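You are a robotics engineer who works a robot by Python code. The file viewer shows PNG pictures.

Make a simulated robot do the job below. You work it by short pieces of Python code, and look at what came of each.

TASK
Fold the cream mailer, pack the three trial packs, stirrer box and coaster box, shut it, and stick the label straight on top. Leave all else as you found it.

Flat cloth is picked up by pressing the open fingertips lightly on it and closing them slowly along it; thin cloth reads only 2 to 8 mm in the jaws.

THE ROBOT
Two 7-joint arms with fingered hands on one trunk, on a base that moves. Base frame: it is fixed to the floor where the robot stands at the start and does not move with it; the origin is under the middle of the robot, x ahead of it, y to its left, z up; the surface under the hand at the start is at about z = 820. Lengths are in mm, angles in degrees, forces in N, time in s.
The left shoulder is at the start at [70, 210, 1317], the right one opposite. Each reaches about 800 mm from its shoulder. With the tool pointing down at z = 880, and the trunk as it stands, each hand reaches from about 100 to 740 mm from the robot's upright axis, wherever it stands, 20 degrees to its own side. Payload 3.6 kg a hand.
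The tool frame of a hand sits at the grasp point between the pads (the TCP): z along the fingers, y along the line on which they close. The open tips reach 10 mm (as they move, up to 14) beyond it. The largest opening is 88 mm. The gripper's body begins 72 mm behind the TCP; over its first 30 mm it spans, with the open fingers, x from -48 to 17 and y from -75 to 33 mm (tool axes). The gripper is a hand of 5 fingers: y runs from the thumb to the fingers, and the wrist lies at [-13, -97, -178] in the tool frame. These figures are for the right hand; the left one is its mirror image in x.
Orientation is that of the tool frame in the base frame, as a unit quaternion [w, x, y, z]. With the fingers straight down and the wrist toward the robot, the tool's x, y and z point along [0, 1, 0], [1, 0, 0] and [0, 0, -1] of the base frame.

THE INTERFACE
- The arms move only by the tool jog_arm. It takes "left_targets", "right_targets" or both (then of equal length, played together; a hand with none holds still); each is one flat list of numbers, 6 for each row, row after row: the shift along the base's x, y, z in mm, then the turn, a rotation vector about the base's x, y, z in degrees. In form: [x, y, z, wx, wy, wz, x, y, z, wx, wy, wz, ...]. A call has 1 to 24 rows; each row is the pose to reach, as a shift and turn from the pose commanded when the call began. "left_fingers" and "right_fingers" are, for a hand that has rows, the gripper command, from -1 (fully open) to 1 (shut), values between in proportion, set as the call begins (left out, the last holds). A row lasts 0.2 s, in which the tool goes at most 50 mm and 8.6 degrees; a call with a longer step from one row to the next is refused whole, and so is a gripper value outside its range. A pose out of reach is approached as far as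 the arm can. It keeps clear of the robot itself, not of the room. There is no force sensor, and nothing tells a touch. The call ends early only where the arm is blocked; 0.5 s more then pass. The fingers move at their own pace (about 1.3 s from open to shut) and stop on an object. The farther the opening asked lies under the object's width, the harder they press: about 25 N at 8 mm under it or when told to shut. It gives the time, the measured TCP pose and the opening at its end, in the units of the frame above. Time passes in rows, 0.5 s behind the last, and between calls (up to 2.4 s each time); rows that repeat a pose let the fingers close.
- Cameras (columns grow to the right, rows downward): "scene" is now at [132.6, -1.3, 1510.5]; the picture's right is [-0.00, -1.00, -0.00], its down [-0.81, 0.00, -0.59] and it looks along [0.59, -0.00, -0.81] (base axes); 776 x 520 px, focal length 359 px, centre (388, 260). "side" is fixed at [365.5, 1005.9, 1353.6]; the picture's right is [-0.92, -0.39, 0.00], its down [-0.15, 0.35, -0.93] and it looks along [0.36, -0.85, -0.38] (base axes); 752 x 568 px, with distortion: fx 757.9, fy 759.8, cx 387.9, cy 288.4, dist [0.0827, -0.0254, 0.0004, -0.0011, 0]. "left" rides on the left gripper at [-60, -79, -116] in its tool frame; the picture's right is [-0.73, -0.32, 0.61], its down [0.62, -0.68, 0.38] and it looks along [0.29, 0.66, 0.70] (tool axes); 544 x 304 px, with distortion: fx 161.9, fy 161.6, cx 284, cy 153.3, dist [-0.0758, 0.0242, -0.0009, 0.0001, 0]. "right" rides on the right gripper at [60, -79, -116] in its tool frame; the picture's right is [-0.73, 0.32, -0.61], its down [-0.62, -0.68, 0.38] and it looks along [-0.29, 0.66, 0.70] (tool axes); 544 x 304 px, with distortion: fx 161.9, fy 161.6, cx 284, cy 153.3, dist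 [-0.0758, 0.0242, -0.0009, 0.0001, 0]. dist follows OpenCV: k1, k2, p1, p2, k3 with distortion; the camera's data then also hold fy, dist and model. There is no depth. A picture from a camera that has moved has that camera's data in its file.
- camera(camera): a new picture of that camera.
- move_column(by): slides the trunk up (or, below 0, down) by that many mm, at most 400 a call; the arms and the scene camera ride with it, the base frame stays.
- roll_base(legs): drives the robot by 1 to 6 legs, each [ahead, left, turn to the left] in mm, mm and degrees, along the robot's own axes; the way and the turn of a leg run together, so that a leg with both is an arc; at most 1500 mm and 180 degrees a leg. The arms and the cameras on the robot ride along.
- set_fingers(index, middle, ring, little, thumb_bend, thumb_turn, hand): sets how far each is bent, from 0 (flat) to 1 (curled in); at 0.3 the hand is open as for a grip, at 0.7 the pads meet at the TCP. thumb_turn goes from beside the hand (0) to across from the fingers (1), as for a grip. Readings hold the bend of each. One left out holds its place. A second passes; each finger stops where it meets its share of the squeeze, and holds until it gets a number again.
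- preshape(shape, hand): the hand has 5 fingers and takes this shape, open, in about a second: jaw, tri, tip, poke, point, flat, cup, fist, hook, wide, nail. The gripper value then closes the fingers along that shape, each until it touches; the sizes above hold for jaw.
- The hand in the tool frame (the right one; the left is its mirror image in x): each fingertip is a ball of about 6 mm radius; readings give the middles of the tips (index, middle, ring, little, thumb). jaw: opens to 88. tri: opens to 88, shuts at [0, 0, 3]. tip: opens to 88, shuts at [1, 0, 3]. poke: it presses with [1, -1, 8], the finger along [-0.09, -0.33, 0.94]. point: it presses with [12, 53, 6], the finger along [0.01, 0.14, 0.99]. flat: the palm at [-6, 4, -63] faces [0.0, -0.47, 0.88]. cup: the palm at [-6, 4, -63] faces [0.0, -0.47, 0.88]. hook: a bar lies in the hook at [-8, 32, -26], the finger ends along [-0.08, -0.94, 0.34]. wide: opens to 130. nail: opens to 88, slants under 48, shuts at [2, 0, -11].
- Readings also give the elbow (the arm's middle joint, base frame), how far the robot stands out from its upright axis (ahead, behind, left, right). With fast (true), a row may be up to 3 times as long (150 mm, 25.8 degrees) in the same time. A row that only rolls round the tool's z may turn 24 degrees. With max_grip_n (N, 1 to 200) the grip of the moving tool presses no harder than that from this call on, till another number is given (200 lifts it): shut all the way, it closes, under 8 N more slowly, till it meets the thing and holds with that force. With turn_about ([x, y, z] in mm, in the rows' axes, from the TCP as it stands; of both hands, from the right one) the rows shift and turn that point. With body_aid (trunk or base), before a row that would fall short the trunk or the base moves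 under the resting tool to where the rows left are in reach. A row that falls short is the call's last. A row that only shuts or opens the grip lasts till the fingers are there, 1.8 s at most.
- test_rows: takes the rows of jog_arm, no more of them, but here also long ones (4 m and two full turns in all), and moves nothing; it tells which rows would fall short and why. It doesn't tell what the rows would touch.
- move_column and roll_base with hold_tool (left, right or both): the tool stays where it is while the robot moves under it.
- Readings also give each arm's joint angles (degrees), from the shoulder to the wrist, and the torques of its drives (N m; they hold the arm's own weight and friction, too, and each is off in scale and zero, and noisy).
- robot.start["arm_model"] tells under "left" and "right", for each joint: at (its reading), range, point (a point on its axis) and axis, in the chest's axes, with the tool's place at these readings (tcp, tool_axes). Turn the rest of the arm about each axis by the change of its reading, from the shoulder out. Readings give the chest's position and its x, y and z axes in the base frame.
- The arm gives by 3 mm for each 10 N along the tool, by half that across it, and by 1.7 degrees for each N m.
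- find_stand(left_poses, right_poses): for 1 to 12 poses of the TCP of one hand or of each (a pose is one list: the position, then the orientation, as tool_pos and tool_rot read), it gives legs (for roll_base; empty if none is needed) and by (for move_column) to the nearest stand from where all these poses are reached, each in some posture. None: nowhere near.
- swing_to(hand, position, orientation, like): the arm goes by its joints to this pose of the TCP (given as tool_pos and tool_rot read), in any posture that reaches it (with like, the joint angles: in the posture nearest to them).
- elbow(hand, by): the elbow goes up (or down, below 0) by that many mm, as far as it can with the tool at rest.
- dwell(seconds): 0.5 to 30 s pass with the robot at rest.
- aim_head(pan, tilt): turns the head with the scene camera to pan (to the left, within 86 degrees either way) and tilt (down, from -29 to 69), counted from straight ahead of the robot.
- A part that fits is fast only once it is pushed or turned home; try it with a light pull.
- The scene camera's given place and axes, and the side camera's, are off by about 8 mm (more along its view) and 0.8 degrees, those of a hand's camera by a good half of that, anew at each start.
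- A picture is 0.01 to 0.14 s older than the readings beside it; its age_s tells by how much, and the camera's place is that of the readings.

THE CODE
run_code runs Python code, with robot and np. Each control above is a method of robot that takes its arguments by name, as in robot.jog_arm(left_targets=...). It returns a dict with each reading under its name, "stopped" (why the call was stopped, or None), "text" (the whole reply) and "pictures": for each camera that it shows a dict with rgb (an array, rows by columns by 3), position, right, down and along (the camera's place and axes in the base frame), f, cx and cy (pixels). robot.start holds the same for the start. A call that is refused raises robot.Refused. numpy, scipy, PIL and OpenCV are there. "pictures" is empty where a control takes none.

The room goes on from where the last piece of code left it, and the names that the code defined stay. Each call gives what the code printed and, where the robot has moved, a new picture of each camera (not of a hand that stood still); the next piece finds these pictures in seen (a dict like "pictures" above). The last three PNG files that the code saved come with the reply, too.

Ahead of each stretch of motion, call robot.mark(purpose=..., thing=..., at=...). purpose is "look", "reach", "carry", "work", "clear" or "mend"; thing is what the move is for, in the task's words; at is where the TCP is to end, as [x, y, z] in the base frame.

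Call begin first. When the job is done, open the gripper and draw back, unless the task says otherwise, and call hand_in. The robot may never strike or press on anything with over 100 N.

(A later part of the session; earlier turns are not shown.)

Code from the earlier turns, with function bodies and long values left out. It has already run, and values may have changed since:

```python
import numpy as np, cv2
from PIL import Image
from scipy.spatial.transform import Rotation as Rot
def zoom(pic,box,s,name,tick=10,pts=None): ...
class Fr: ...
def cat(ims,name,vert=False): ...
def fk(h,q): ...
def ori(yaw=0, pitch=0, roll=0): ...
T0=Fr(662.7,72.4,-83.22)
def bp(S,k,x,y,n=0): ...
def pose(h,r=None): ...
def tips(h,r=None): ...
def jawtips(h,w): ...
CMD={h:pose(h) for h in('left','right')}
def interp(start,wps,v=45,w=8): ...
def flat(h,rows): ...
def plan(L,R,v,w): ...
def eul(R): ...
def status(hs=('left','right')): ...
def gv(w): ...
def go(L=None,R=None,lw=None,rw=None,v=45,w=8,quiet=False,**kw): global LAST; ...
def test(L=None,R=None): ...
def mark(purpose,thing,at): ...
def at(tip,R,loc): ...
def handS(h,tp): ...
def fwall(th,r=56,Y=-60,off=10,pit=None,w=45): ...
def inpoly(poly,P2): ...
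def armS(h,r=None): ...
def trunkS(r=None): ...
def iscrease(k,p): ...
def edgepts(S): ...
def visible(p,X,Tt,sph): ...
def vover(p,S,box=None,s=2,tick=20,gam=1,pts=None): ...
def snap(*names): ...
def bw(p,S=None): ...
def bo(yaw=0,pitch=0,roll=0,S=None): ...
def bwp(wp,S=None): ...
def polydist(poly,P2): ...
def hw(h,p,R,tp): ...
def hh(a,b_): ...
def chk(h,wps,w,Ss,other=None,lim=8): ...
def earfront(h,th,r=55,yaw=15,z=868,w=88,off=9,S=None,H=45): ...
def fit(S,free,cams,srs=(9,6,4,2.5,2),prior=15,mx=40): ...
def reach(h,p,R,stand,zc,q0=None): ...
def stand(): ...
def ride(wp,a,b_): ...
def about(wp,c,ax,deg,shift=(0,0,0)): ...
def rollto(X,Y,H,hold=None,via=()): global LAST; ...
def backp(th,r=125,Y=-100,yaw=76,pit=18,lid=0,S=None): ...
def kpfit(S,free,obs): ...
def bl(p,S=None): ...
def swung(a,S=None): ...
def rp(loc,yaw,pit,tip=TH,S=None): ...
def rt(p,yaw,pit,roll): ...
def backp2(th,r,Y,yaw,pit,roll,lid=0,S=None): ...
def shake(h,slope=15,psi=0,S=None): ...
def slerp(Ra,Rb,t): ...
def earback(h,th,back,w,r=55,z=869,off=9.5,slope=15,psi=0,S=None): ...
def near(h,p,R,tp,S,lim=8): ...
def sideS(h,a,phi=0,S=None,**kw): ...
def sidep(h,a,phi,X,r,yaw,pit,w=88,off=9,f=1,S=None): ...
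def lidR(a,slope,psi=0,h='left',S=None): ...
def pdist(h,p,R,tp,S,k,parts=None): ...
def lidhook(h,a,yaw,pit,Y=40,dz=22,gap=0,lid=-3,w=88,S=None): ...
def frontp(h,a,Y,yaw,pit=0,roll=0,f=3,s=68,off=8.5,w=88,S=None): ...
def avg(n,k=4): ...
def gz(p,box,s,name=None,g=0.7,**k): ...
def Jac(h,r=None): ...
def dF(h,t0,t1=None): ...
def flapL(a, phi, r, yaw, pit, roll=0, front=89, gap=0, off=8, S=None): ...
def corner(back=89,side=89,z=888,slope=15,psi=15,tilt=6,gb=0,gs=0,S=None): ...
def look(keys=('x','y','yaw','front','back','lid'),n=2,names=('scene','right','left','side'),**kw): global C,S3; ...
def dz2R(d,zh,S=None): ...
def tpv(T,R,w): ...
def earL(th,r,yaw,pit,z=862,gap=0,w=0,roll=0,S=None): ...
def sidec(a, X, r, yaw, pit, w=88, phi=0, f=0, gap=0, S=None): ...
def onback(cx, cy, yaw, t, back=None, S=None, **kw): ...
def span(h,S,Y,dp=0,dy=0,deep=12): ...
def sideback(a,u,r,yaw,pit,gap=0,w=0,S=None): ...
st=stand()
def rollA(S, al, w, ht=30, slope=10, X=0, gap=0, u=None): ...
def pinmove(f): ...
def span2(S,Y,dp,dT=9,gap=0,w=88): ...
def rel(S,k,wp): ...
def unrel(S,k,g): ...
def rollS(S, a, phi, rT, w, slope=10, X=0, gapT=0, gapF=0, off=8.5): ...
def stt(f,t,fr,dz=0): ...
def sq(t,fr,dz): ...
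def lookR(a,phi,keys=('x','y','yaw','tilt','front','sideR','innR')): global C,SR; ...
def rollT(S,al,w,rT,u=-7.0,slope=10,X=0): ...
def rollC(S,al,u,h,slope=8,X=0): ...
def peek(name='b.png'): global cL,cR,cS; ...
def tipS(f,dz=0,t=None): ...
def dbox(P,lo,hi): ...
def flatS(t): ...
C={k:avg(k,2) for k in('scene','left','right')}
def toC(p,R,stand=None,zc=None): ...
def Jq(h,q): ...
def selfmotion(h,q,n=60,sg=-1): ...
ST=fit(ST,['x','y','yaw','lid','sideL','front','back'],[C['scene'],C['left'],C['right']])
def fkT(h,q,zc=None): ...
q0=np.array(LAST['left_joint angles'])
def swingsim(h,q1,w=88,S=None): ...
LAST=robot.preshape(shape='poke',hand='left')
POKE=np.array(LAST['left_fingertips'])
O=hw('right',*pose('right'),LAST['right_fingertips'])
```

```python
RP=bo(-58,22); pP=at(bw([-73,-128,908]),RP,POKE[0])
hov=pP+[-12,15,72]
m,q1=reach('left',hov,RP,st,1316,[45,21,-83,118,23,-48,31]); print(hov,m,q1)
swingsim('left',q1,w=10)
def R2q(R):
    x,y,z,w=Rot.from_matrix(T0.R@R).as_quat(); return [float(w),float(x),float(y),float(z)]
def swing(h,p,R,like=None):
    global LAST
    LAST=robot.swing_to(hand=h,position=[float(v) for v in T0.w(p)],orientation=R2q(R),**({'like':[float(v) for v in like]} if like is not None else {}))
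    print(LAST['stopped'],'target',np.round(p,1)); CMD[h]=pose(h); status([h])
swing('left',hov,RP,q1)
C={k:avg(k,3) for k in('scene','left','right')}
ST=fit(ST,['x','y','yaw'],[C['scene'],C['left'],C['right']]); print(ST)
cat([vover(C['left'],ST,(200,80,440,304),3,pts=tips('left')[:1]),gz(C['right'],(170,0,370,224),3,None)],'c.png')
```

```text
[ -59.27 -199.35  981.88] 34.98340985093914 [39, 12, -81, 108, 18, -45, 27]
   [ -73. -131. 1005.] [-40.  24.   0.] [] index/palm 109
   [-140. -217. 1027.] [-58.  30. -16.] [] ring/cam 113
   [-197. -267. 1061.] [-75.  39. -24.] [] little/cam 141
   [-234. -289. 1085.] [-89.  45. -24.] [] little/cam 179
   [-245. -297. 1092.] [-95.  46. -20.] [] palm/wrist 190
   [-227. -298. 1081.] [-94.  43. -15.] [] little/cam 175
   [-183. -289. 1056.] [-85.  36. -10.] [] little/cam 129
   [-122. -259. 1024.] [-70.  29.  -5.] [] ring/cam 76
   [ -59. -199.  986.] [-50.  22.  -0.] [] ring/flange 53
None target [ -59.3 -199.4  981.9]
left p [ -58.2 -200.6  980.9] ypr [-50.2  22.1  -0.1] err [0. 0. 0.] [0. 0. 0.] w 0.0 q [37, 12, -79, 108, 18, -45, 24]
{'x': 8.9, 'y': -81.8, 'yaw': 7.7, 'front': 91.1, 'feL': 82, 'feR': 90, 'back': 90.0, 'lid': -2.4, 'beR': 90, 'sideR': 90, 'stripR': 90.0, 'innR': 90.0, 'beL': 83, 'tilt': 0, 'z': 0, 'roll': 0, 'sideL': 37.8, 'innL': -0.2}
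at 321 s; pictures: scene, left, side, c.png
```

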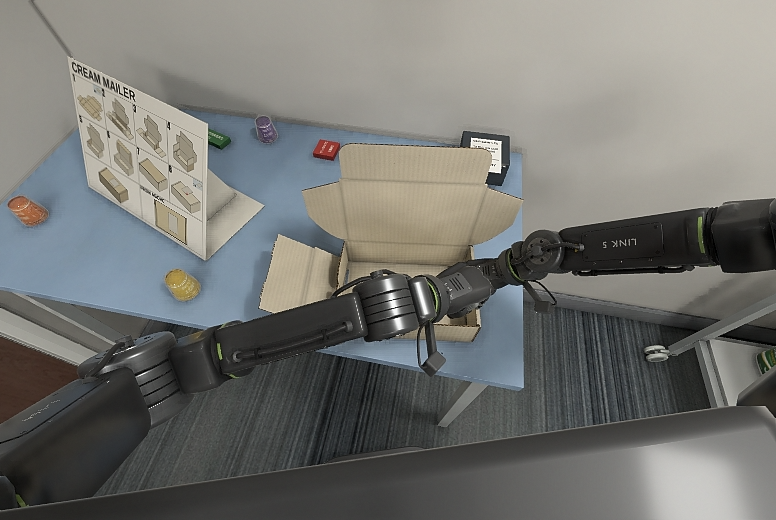

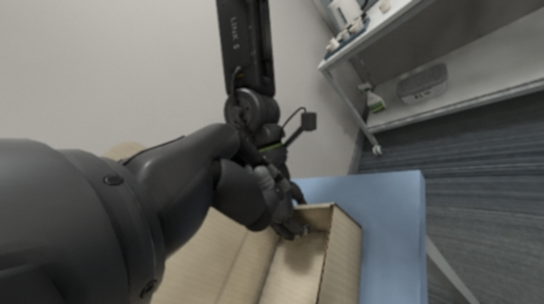

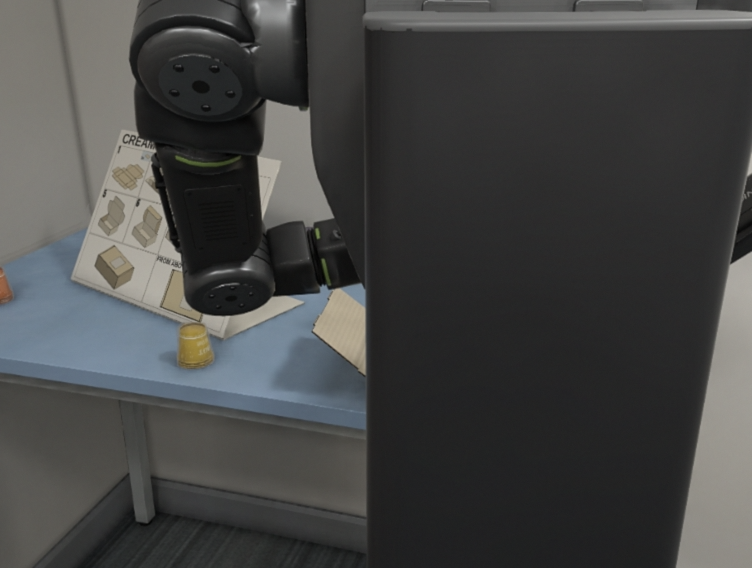

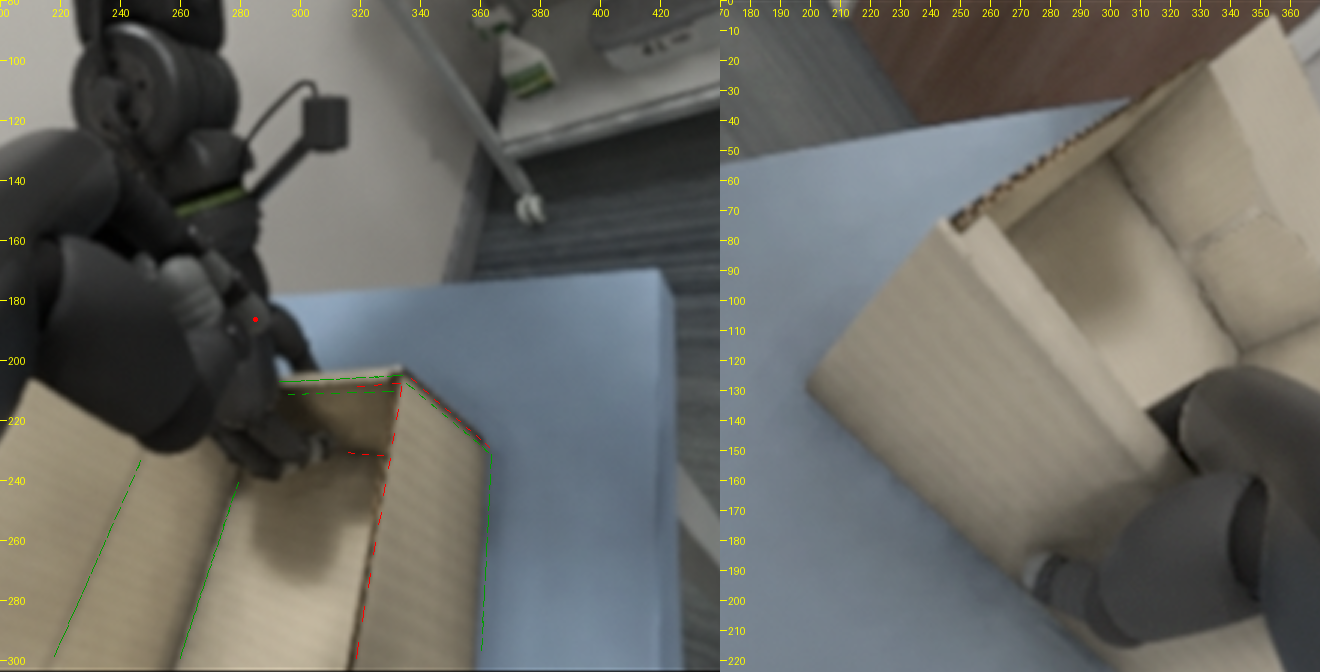

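```python
T=np.array([bl(x) for x in tips('right')]); print(T.round(1)); Ym=(T[:3,1].mean()+T[4,1])/2; print(Ym)
pP=at(bw([-71,Ym+1.5,914]),RP,POKE[0])
go(L=[(pP+[-2,2,20],RP,28),(pP,RP,12)])
C={k:avg(k,3) for k in('scene','left','right')}
print(bl(tips('left')[0]))
tp=tips('left')[0]; pts=np.array([tp,tp-[0,0,6],tp-[0,0,13]])
cat([vover(C['left'],ST,(230,130,350,250),5,pts=pts),vover(C['right'],ST,(210,30,330,150),5,pts=pts)],'c.png')
```

```text
[[  -3.8 -122.5  844.4]
 [  10.5 -120.4  849.4]
 [  24.7 -120.2  853.9]
 [  34.4 -119.3  863.9]
 [   0.9 -137.2  848.6]]
-129.1262461048267
left p [ -46.9 -215.5  916.1] ypr [-50.3  21.7   0.1] err [-1.5 -2.   0.2] [ 0.3  0.1 -0.2] w 0.0 q [34, 8, -82, 94, 15, -34, 23]
[ -73.39 -127.84  913.03]
at 322 s; pictures: scene, left, side, c.png
```

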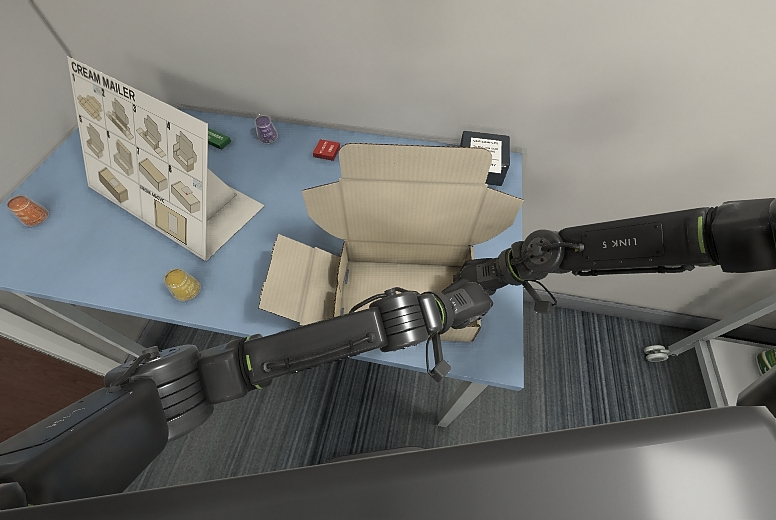

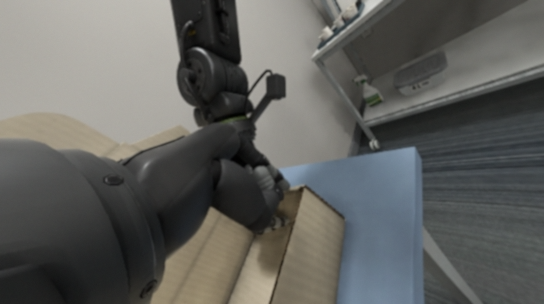

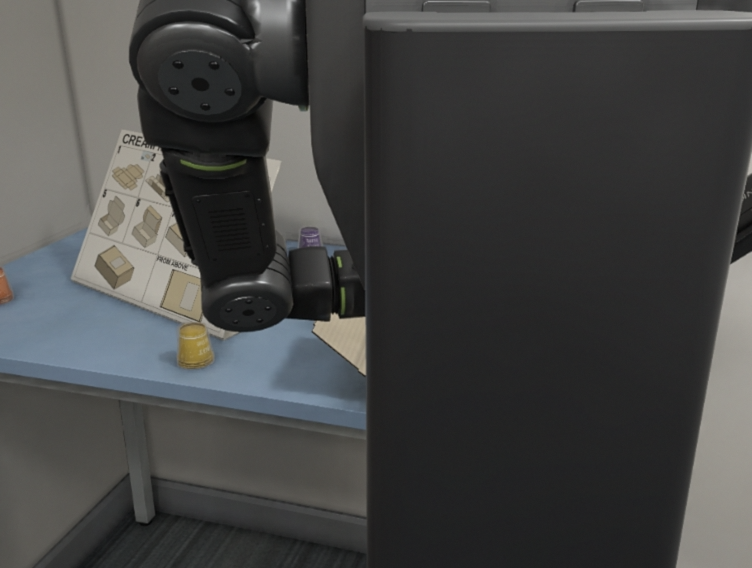

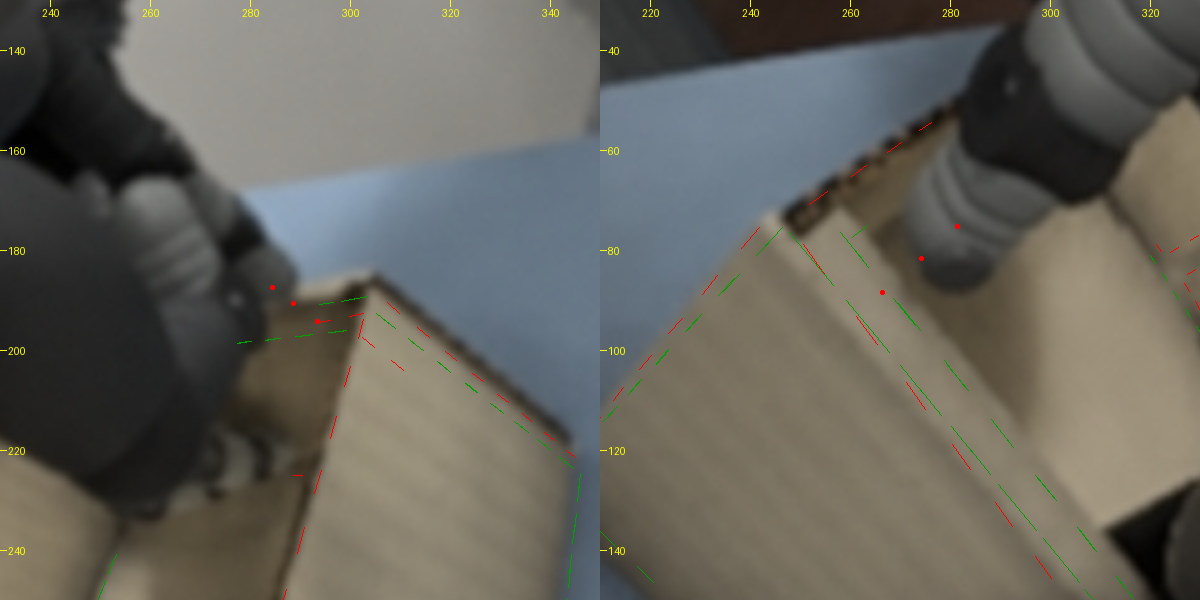

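```python
mark('work','cream mailer, right side roll',pP-[0,0,13])
tqL0=np.array(LAST['left_joint torques']); ref=C['right']
p1=pP+bw([1,-0.5,0])-bw([0,0,0])
go(L=[(p1-[0,0,6],RP,6),(p1-[0,0,14],RP,3)])
def peek2():
    global C
    C={k:avg(k,3) for k in('left','right')}
    print('tip',bl(tips('left')[0]).round(1),np.round(LAST['left_fingertips'][0],1),'F',dF('left',tqL0))
    T=np.array([bl(x) for x in tips('right')]); print('gap',(T[:3,1]-T[4,1]).round(1),T[4].round(1),LAST['right_width'])
    cat([gz(C['left'],(250,150,340,250),5,None),gz(ref,(220,40,320,140),5,None),gz(C['right'],(220,40,320,140),5,None)],'c.png')
peek2()
```

```text
left p [ -47.  -213.9  910.7] ypr [-50.3  22.3   0.2] err [-2.7 -0.1  8.8] [-0.1 -0.3 -0.2] w 0.0 q [33, 8, -82, 92, 15, -32, 22]
tip [ -73.3 -126.3  907.6] [-1.7  1.   3.7] F [  1.7  -0.9 -16.2]
gap [16.5 16.7 17.7] [   0.3 -137.3  848.5] 11.0
at 324 s; pictures: scene, left, side, c.png
```

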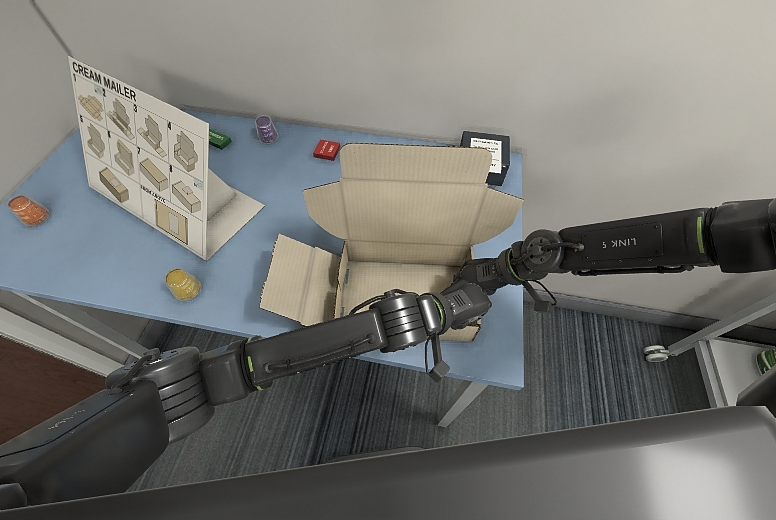

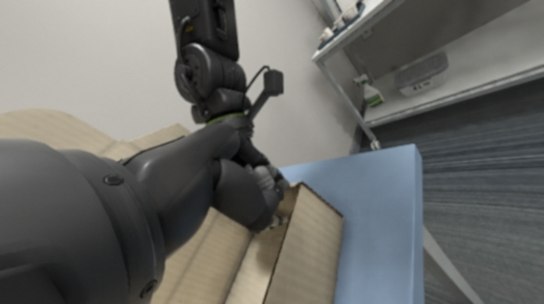

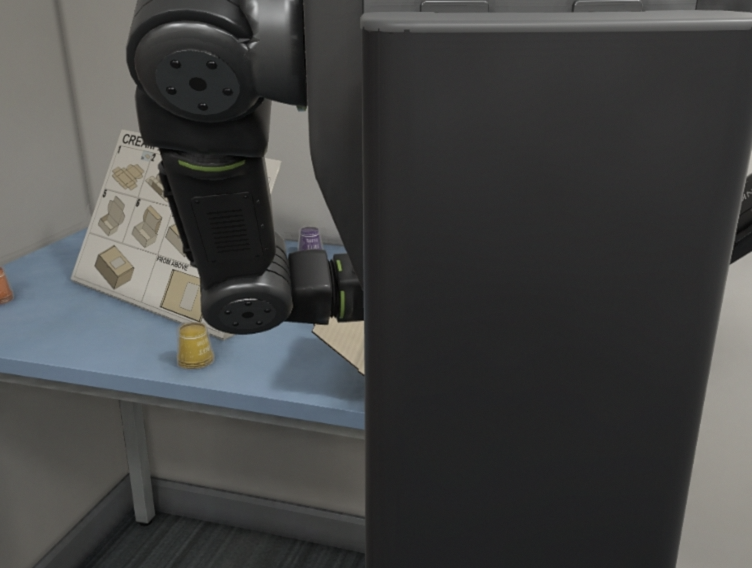

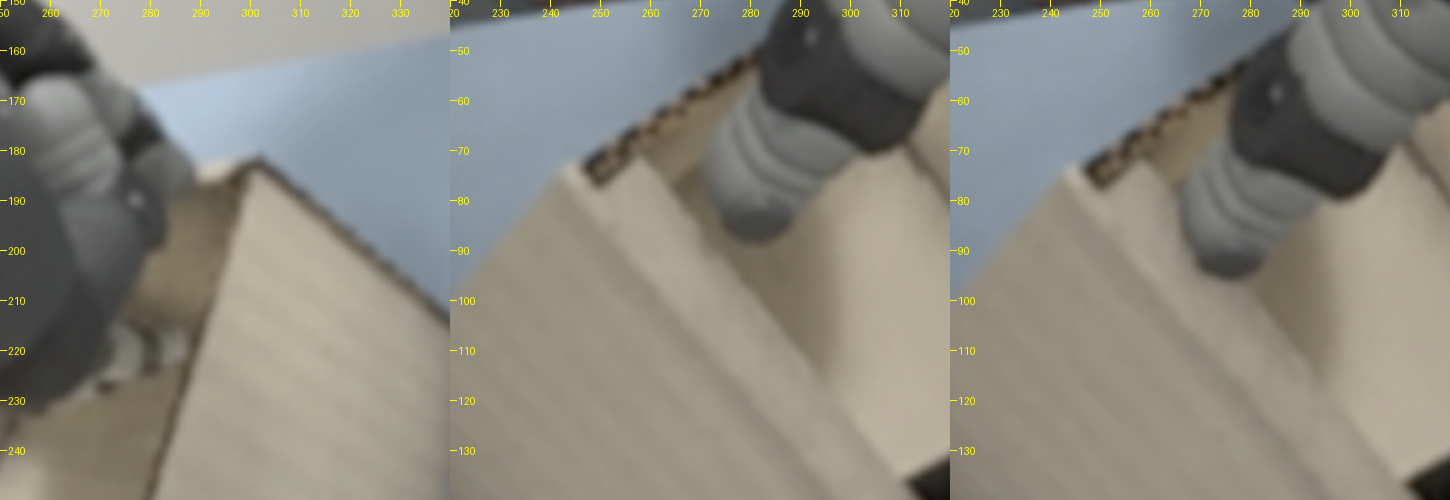

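```python
go(R=[CMD['right']]*3,rw=0,max_grip_n=5)
peek2()
```

```text
right p [  25.9 -214.3  847.8] ypr [99.9 -3.1 -7.9] err [0.4 1.3 1.5] [ 0.4 -0.6  0.6] w 10.4 q [74, 55, -125, 94, -60, 15, 102]
tip [ -72.9 -127.5  907.2] [-1.7  1.   3.7] F [ -1.7   1.4 -14. ]
gap [17.8 17.9 19.4] [   0.  -138.3  846.1] 10.4
at 325 s; pictures: scene, side, c.png
```

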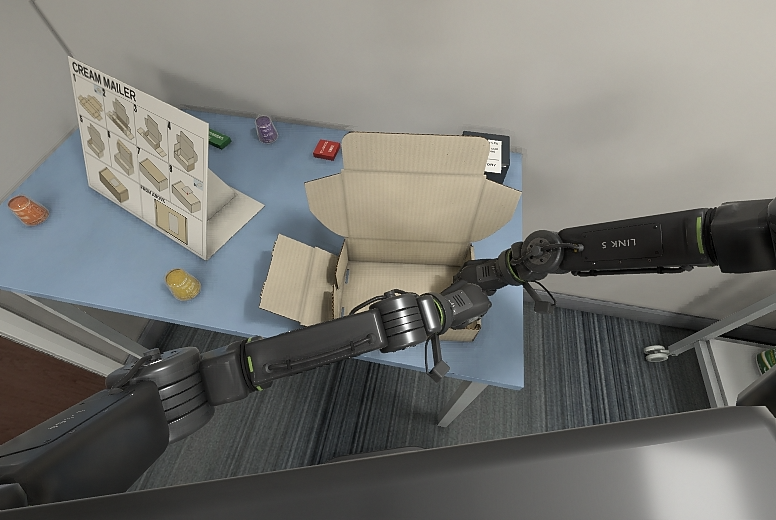

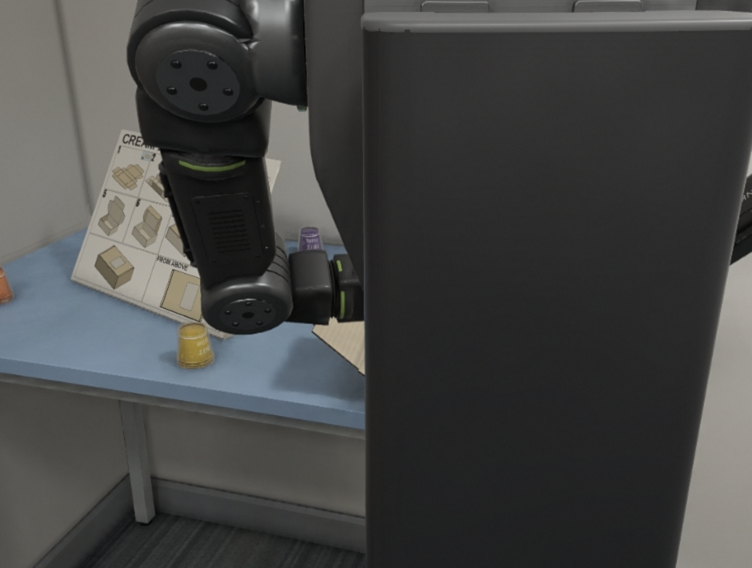

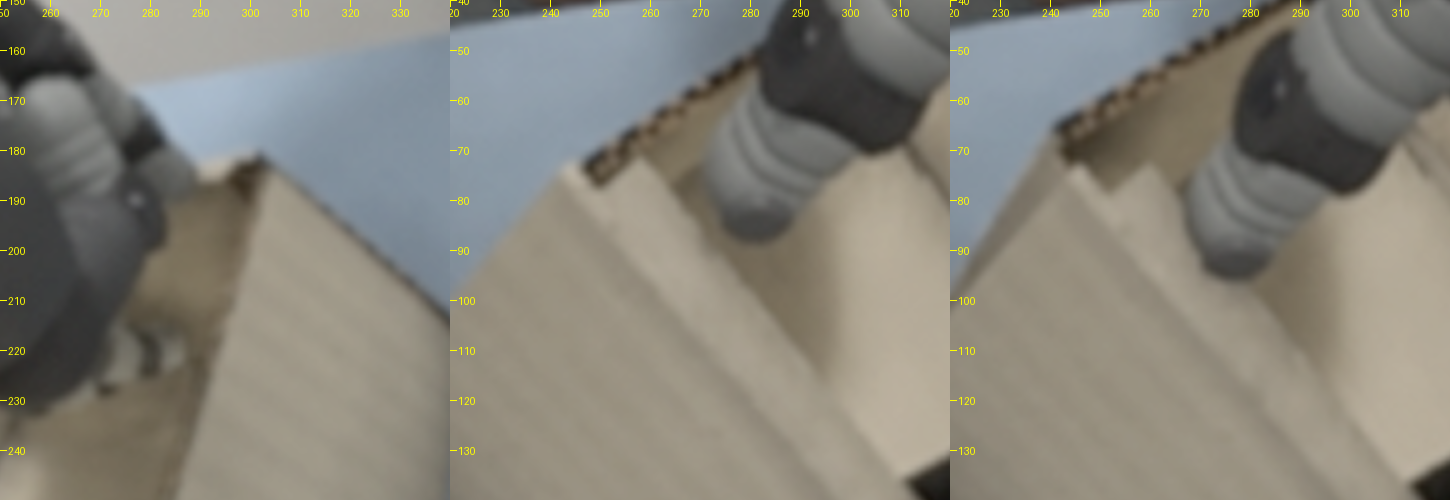

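```python
go(R=[CMD['right']],rw=30,max_grip_n=18)
peek2()
l=avg('left',8); gz(l,(250,170,320,260),10,'b.png',g=0.55)
```

```text
right p [  26.2 -215.   846. ] ypr [99.9 -3.2 -7.4] err [ 0.7  0.5 -0.3] [ 0.3 -0.1  0.6] w 29.5 q [74, 55, -125, 94, -60, 16, 102]
tip [ -72.8 -127.2  906.7] [-1.7  1.   3.7] F [ -0.5   0.  -13.7]
gap [43.5 42.2 44.2] [   0.  -156.1  844.6] 29.5
at 328 s; pictures: scene, right, side, c.png, b.png
```

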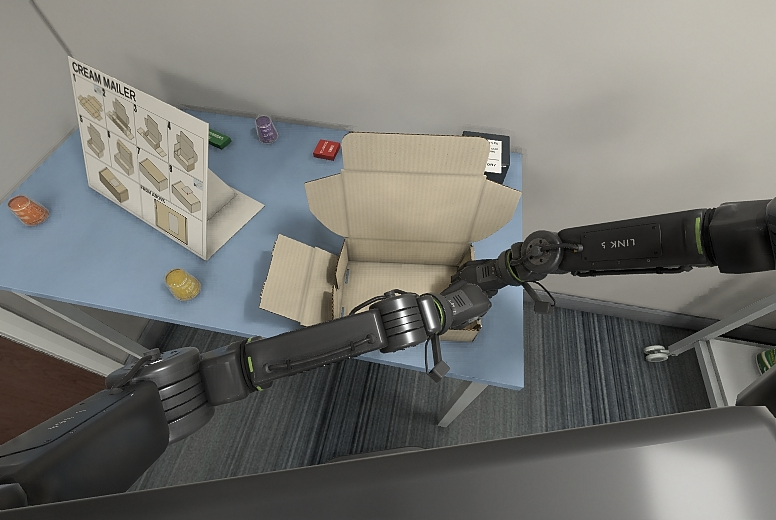

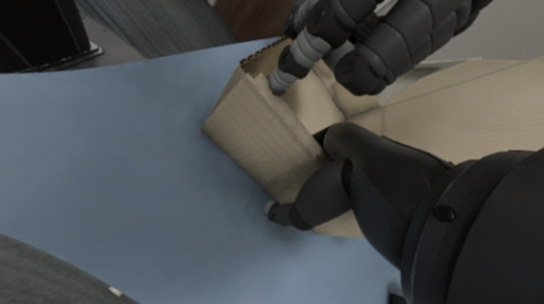

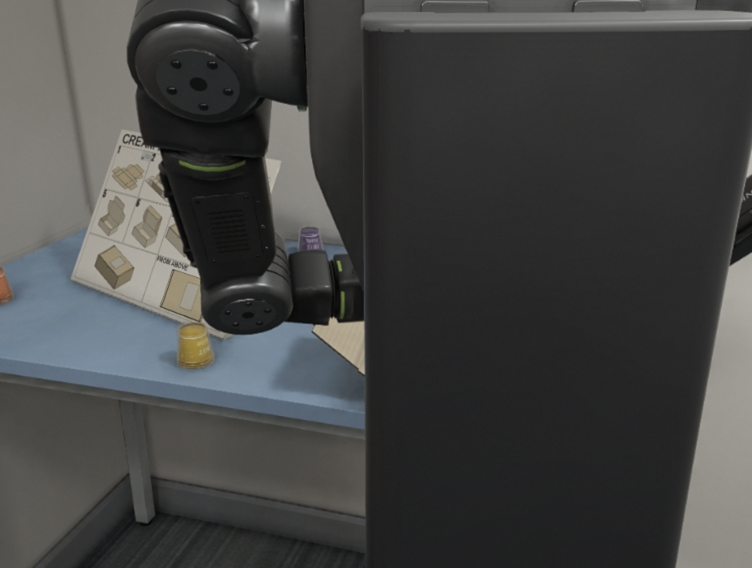

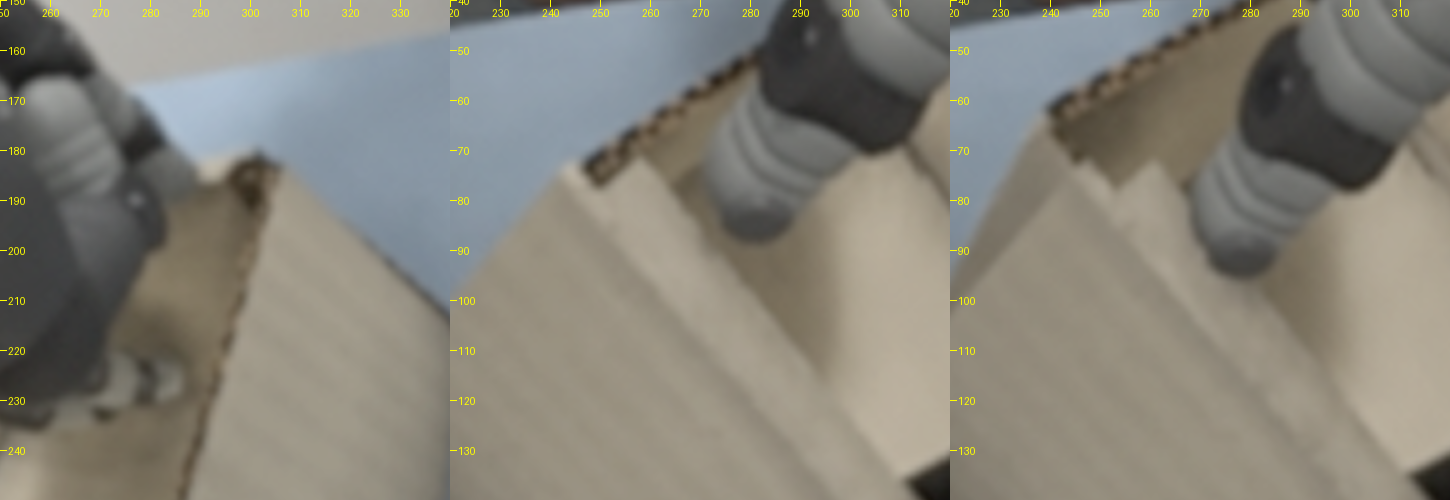

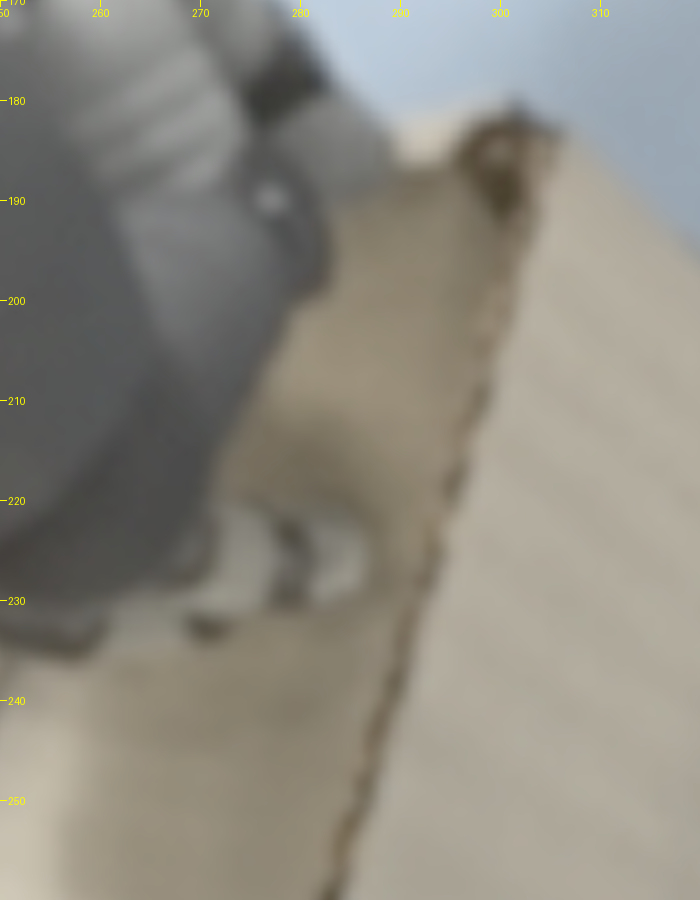

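```python
ims=[]
for phi in(180,173):
    Q={**ST,'stripR':88,'innR':phi-88}
    pts=np.r_[[bp(Q,'innR',x,-293,-1.2) for x in np.linspace(-81,30,12)],tips('right')[:3],tips('left')[:1]]
    ims.append(gz(l,(255,175,310,250),10,None,g=0.55,pts=pts))
a=l['rgb'][200:250,275:300].astype(float).mean(2); a=(a-np.percentile(a,20))/(np.percentile(a,90)-np.percentile(a,20))
ims.append(Image.fromarray((np.clip(a,0,1)*255).astype(np.uint8)).resize((375,750),Image.BICUBIC).convert('RGB'))
cat(ims,'b.png')
```

```text
at 328 s; pictures: b.png
```

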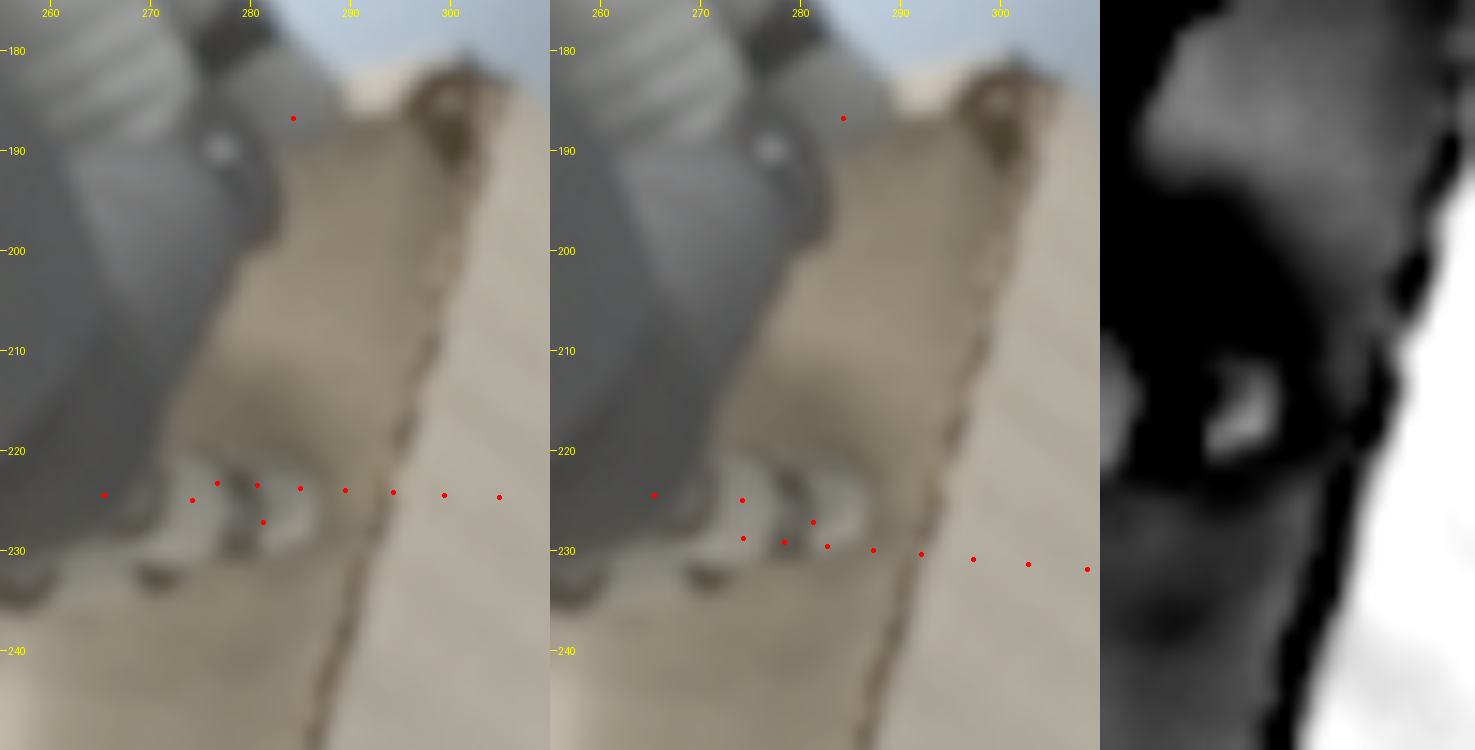

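```python
go(R=[CMD['right']],rw=52)
peek2()
l=avg('left',8)
ims=[]
for phi in(180,163):
    Q={**ST,'stripR':88,'innR':phi-88}
    pts=np.r_[[bp(Q,'innR',x,-293,-1.2) for x in np.linspace(-81,30,12)],tips('right')[:3],tips('left')[:1]]
    ims.append(gz(l,(255,175,310,260),9,None,g=0.55,pts=pts))
a=l['rgb'][175:260,255:310].astype(float).mean(2); a=(a-np.percentile(a,30))/(np.percentile(a,72)-np.percentile(a,30))
ims.append(Image.fromarray((np.clip(a,0,1)*255).astype(np.uint8)).resize((495,765),Image.BICUBIC).convert('RGB'))
cat(ims,'b.png')
```

```text
right p [  26.6 -215.3  845.9] ypr [99.9 -3.2 -7.4] err [ 1.1  0.2 -0.4] [ 0.3 -0.1  0.6] w 52.5 q [74, 55, -125, 94, -60, 16, 102]
tip [ -72.6 -127.6  907.3] [-1.7  1.   3.7] F [ -0.2  -0.3 -14.8]
gap [63.4 62.5 64. ] [   0.8 -165.8  845.7] 52.5
at 329 s; pictures: scene, right, side, c.png, b.png
```

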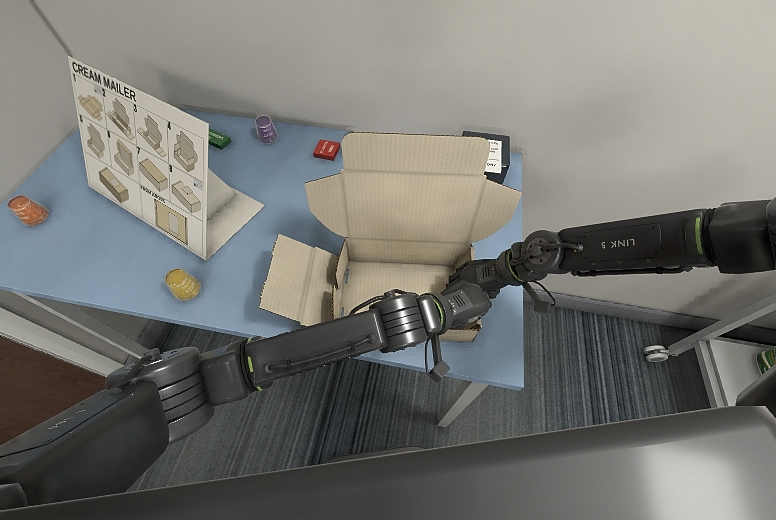

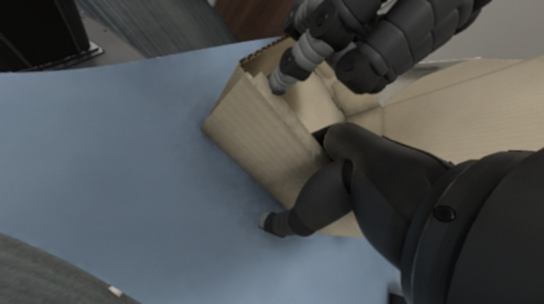

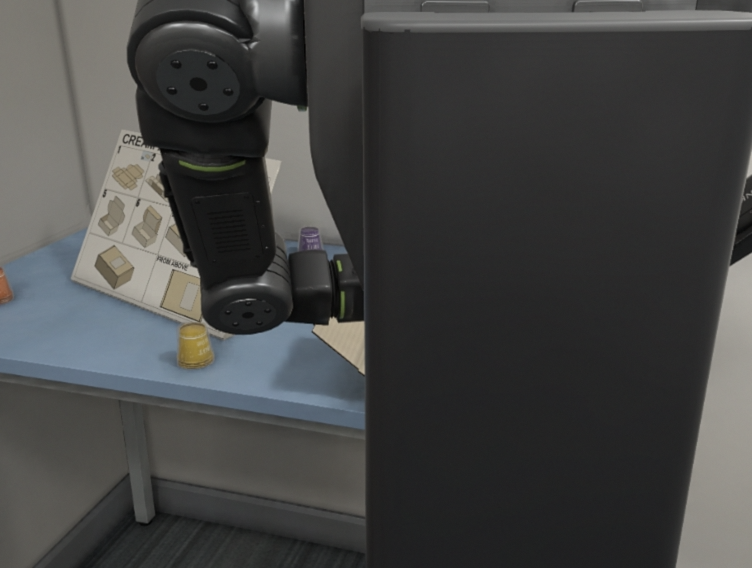

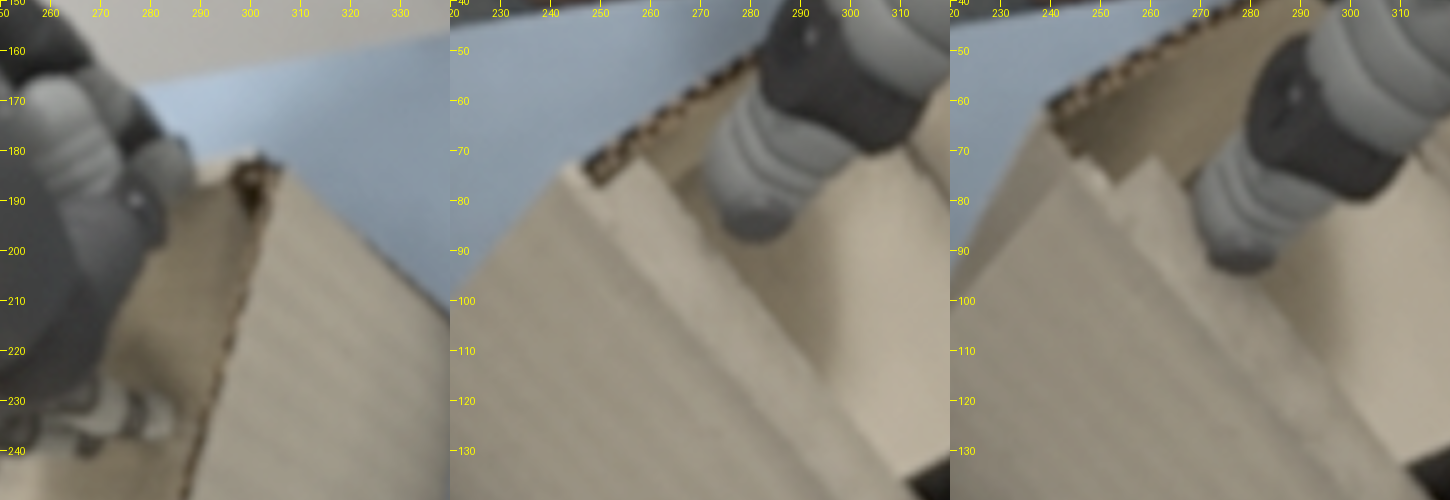

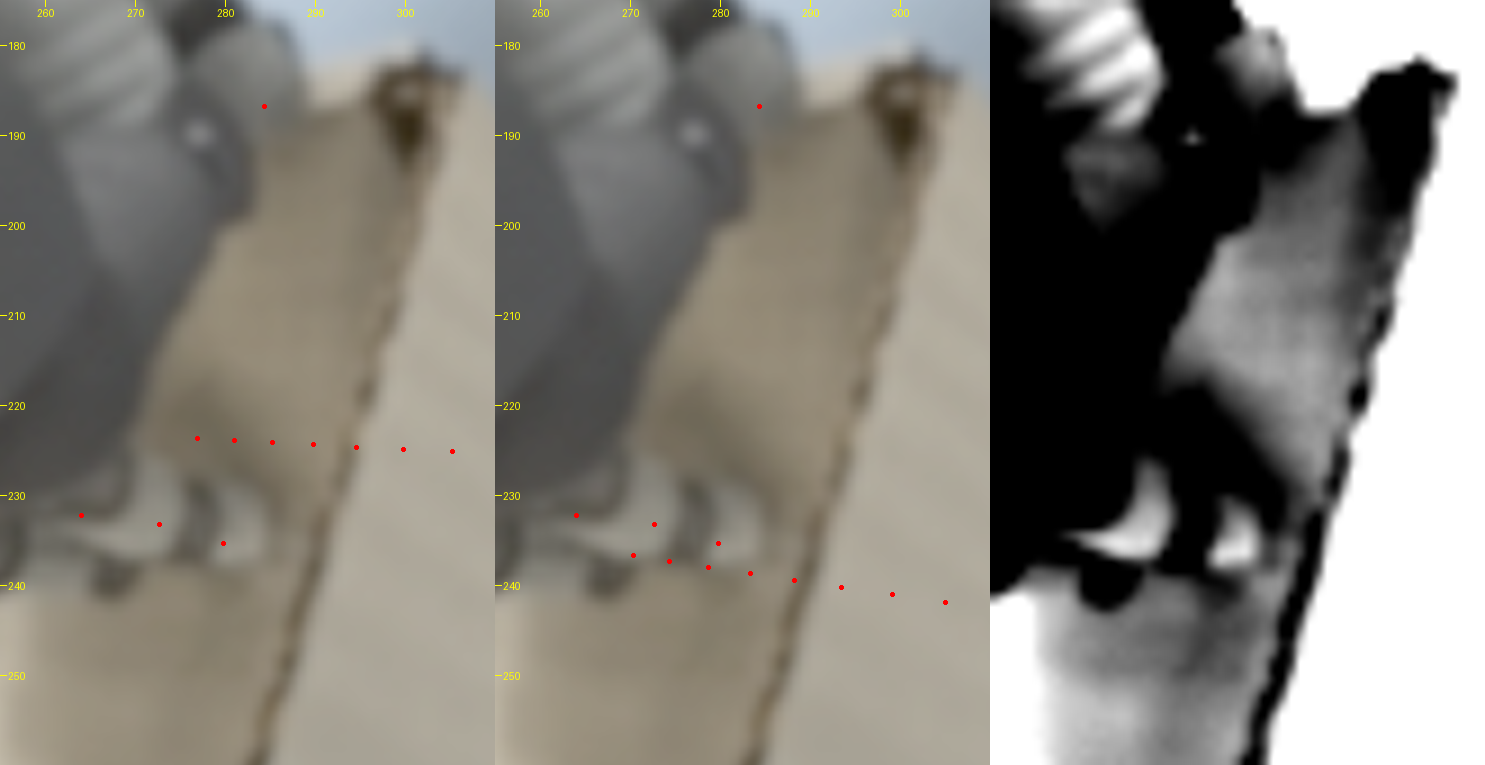

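```python
e2=bw([0,1,0])-bw([0,0,0]); e1=bw([1,0,0])-bw([0,0,0])
p,R=CMD['right']; tR=(p+e2*4.5,R)
go(R=[tR]*7,rw=0,max_grip_n=10)
peek2()
```

```text
right p [  25.9 -210.6  845.8] ypr [99.9 -3.2 -7.4] err [ 1.   0.4 -0.5] [ 0.3 -0.1  0.6] w 34.3 q [74, 54, -126, 94, -60, 15, 103]
tip [ -72.9 -124.1  907.7] [-1.9  0.1  2.7] F [ -0.6   0.  -13.6]
gap [45.8 43.8 39.7] [   0.6 -142.4  843.5] 34.3
at 331 s; pictures: scene, right, side, c.png
```

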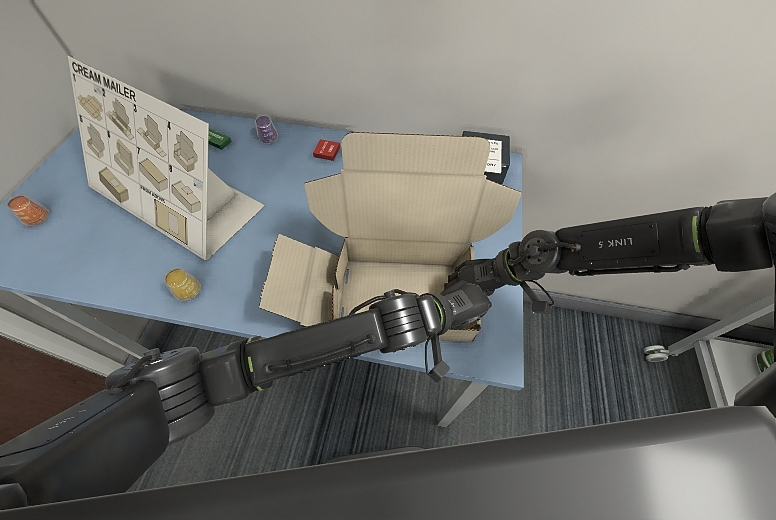

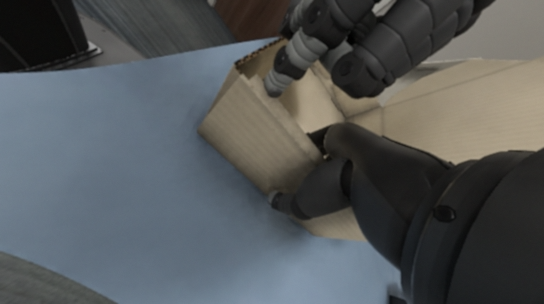

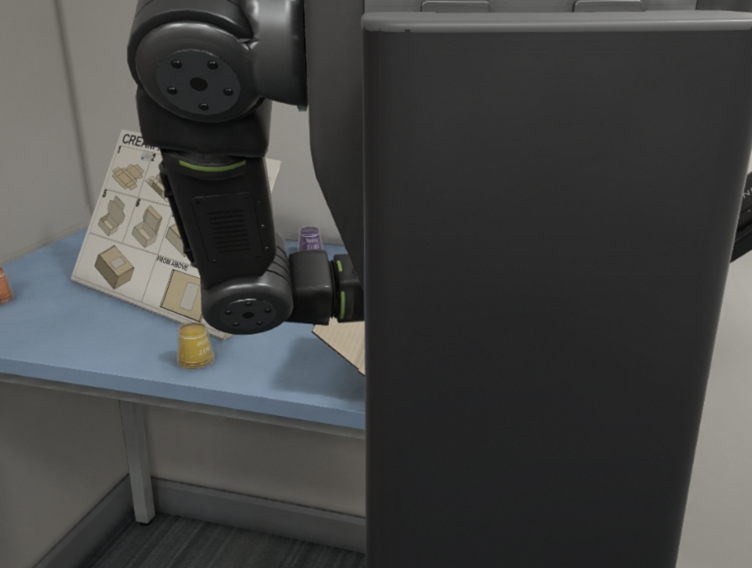

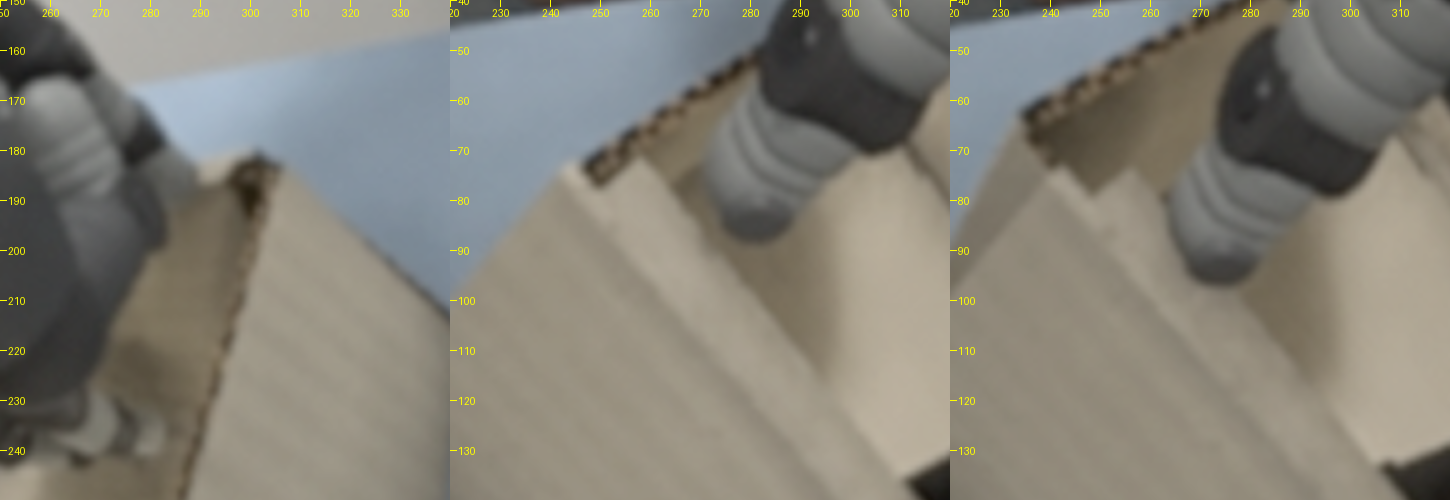

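```python
def stretch(p,box,s,lo=2,hi=98,pts=None):
    q=dict(p); a=p['rgb'].astype(float); sub=a[box[1]:box[3],box[0]:box[2]].mean(2); l,h=np.percentile(sub,lo),np.percentile(sub,hi)
    q['rgb']=(np.clip((a-l)/(h-l),0,1)*255).astype(np.uint8); return zoom(q,box,s,None,pts=pts)
r8=avg('right',10)
cat([stretch(ref,(235,60,305,150),9,25,95),stretch(r8,(225,55,295,145),9,25,95)],'a.png')
s8=avg('scene',10)
cat([zoom(s8,(250,225,360,335),8,None)],'b.png')
```

```text
at 331 s; pictures: a.png, b.png
```

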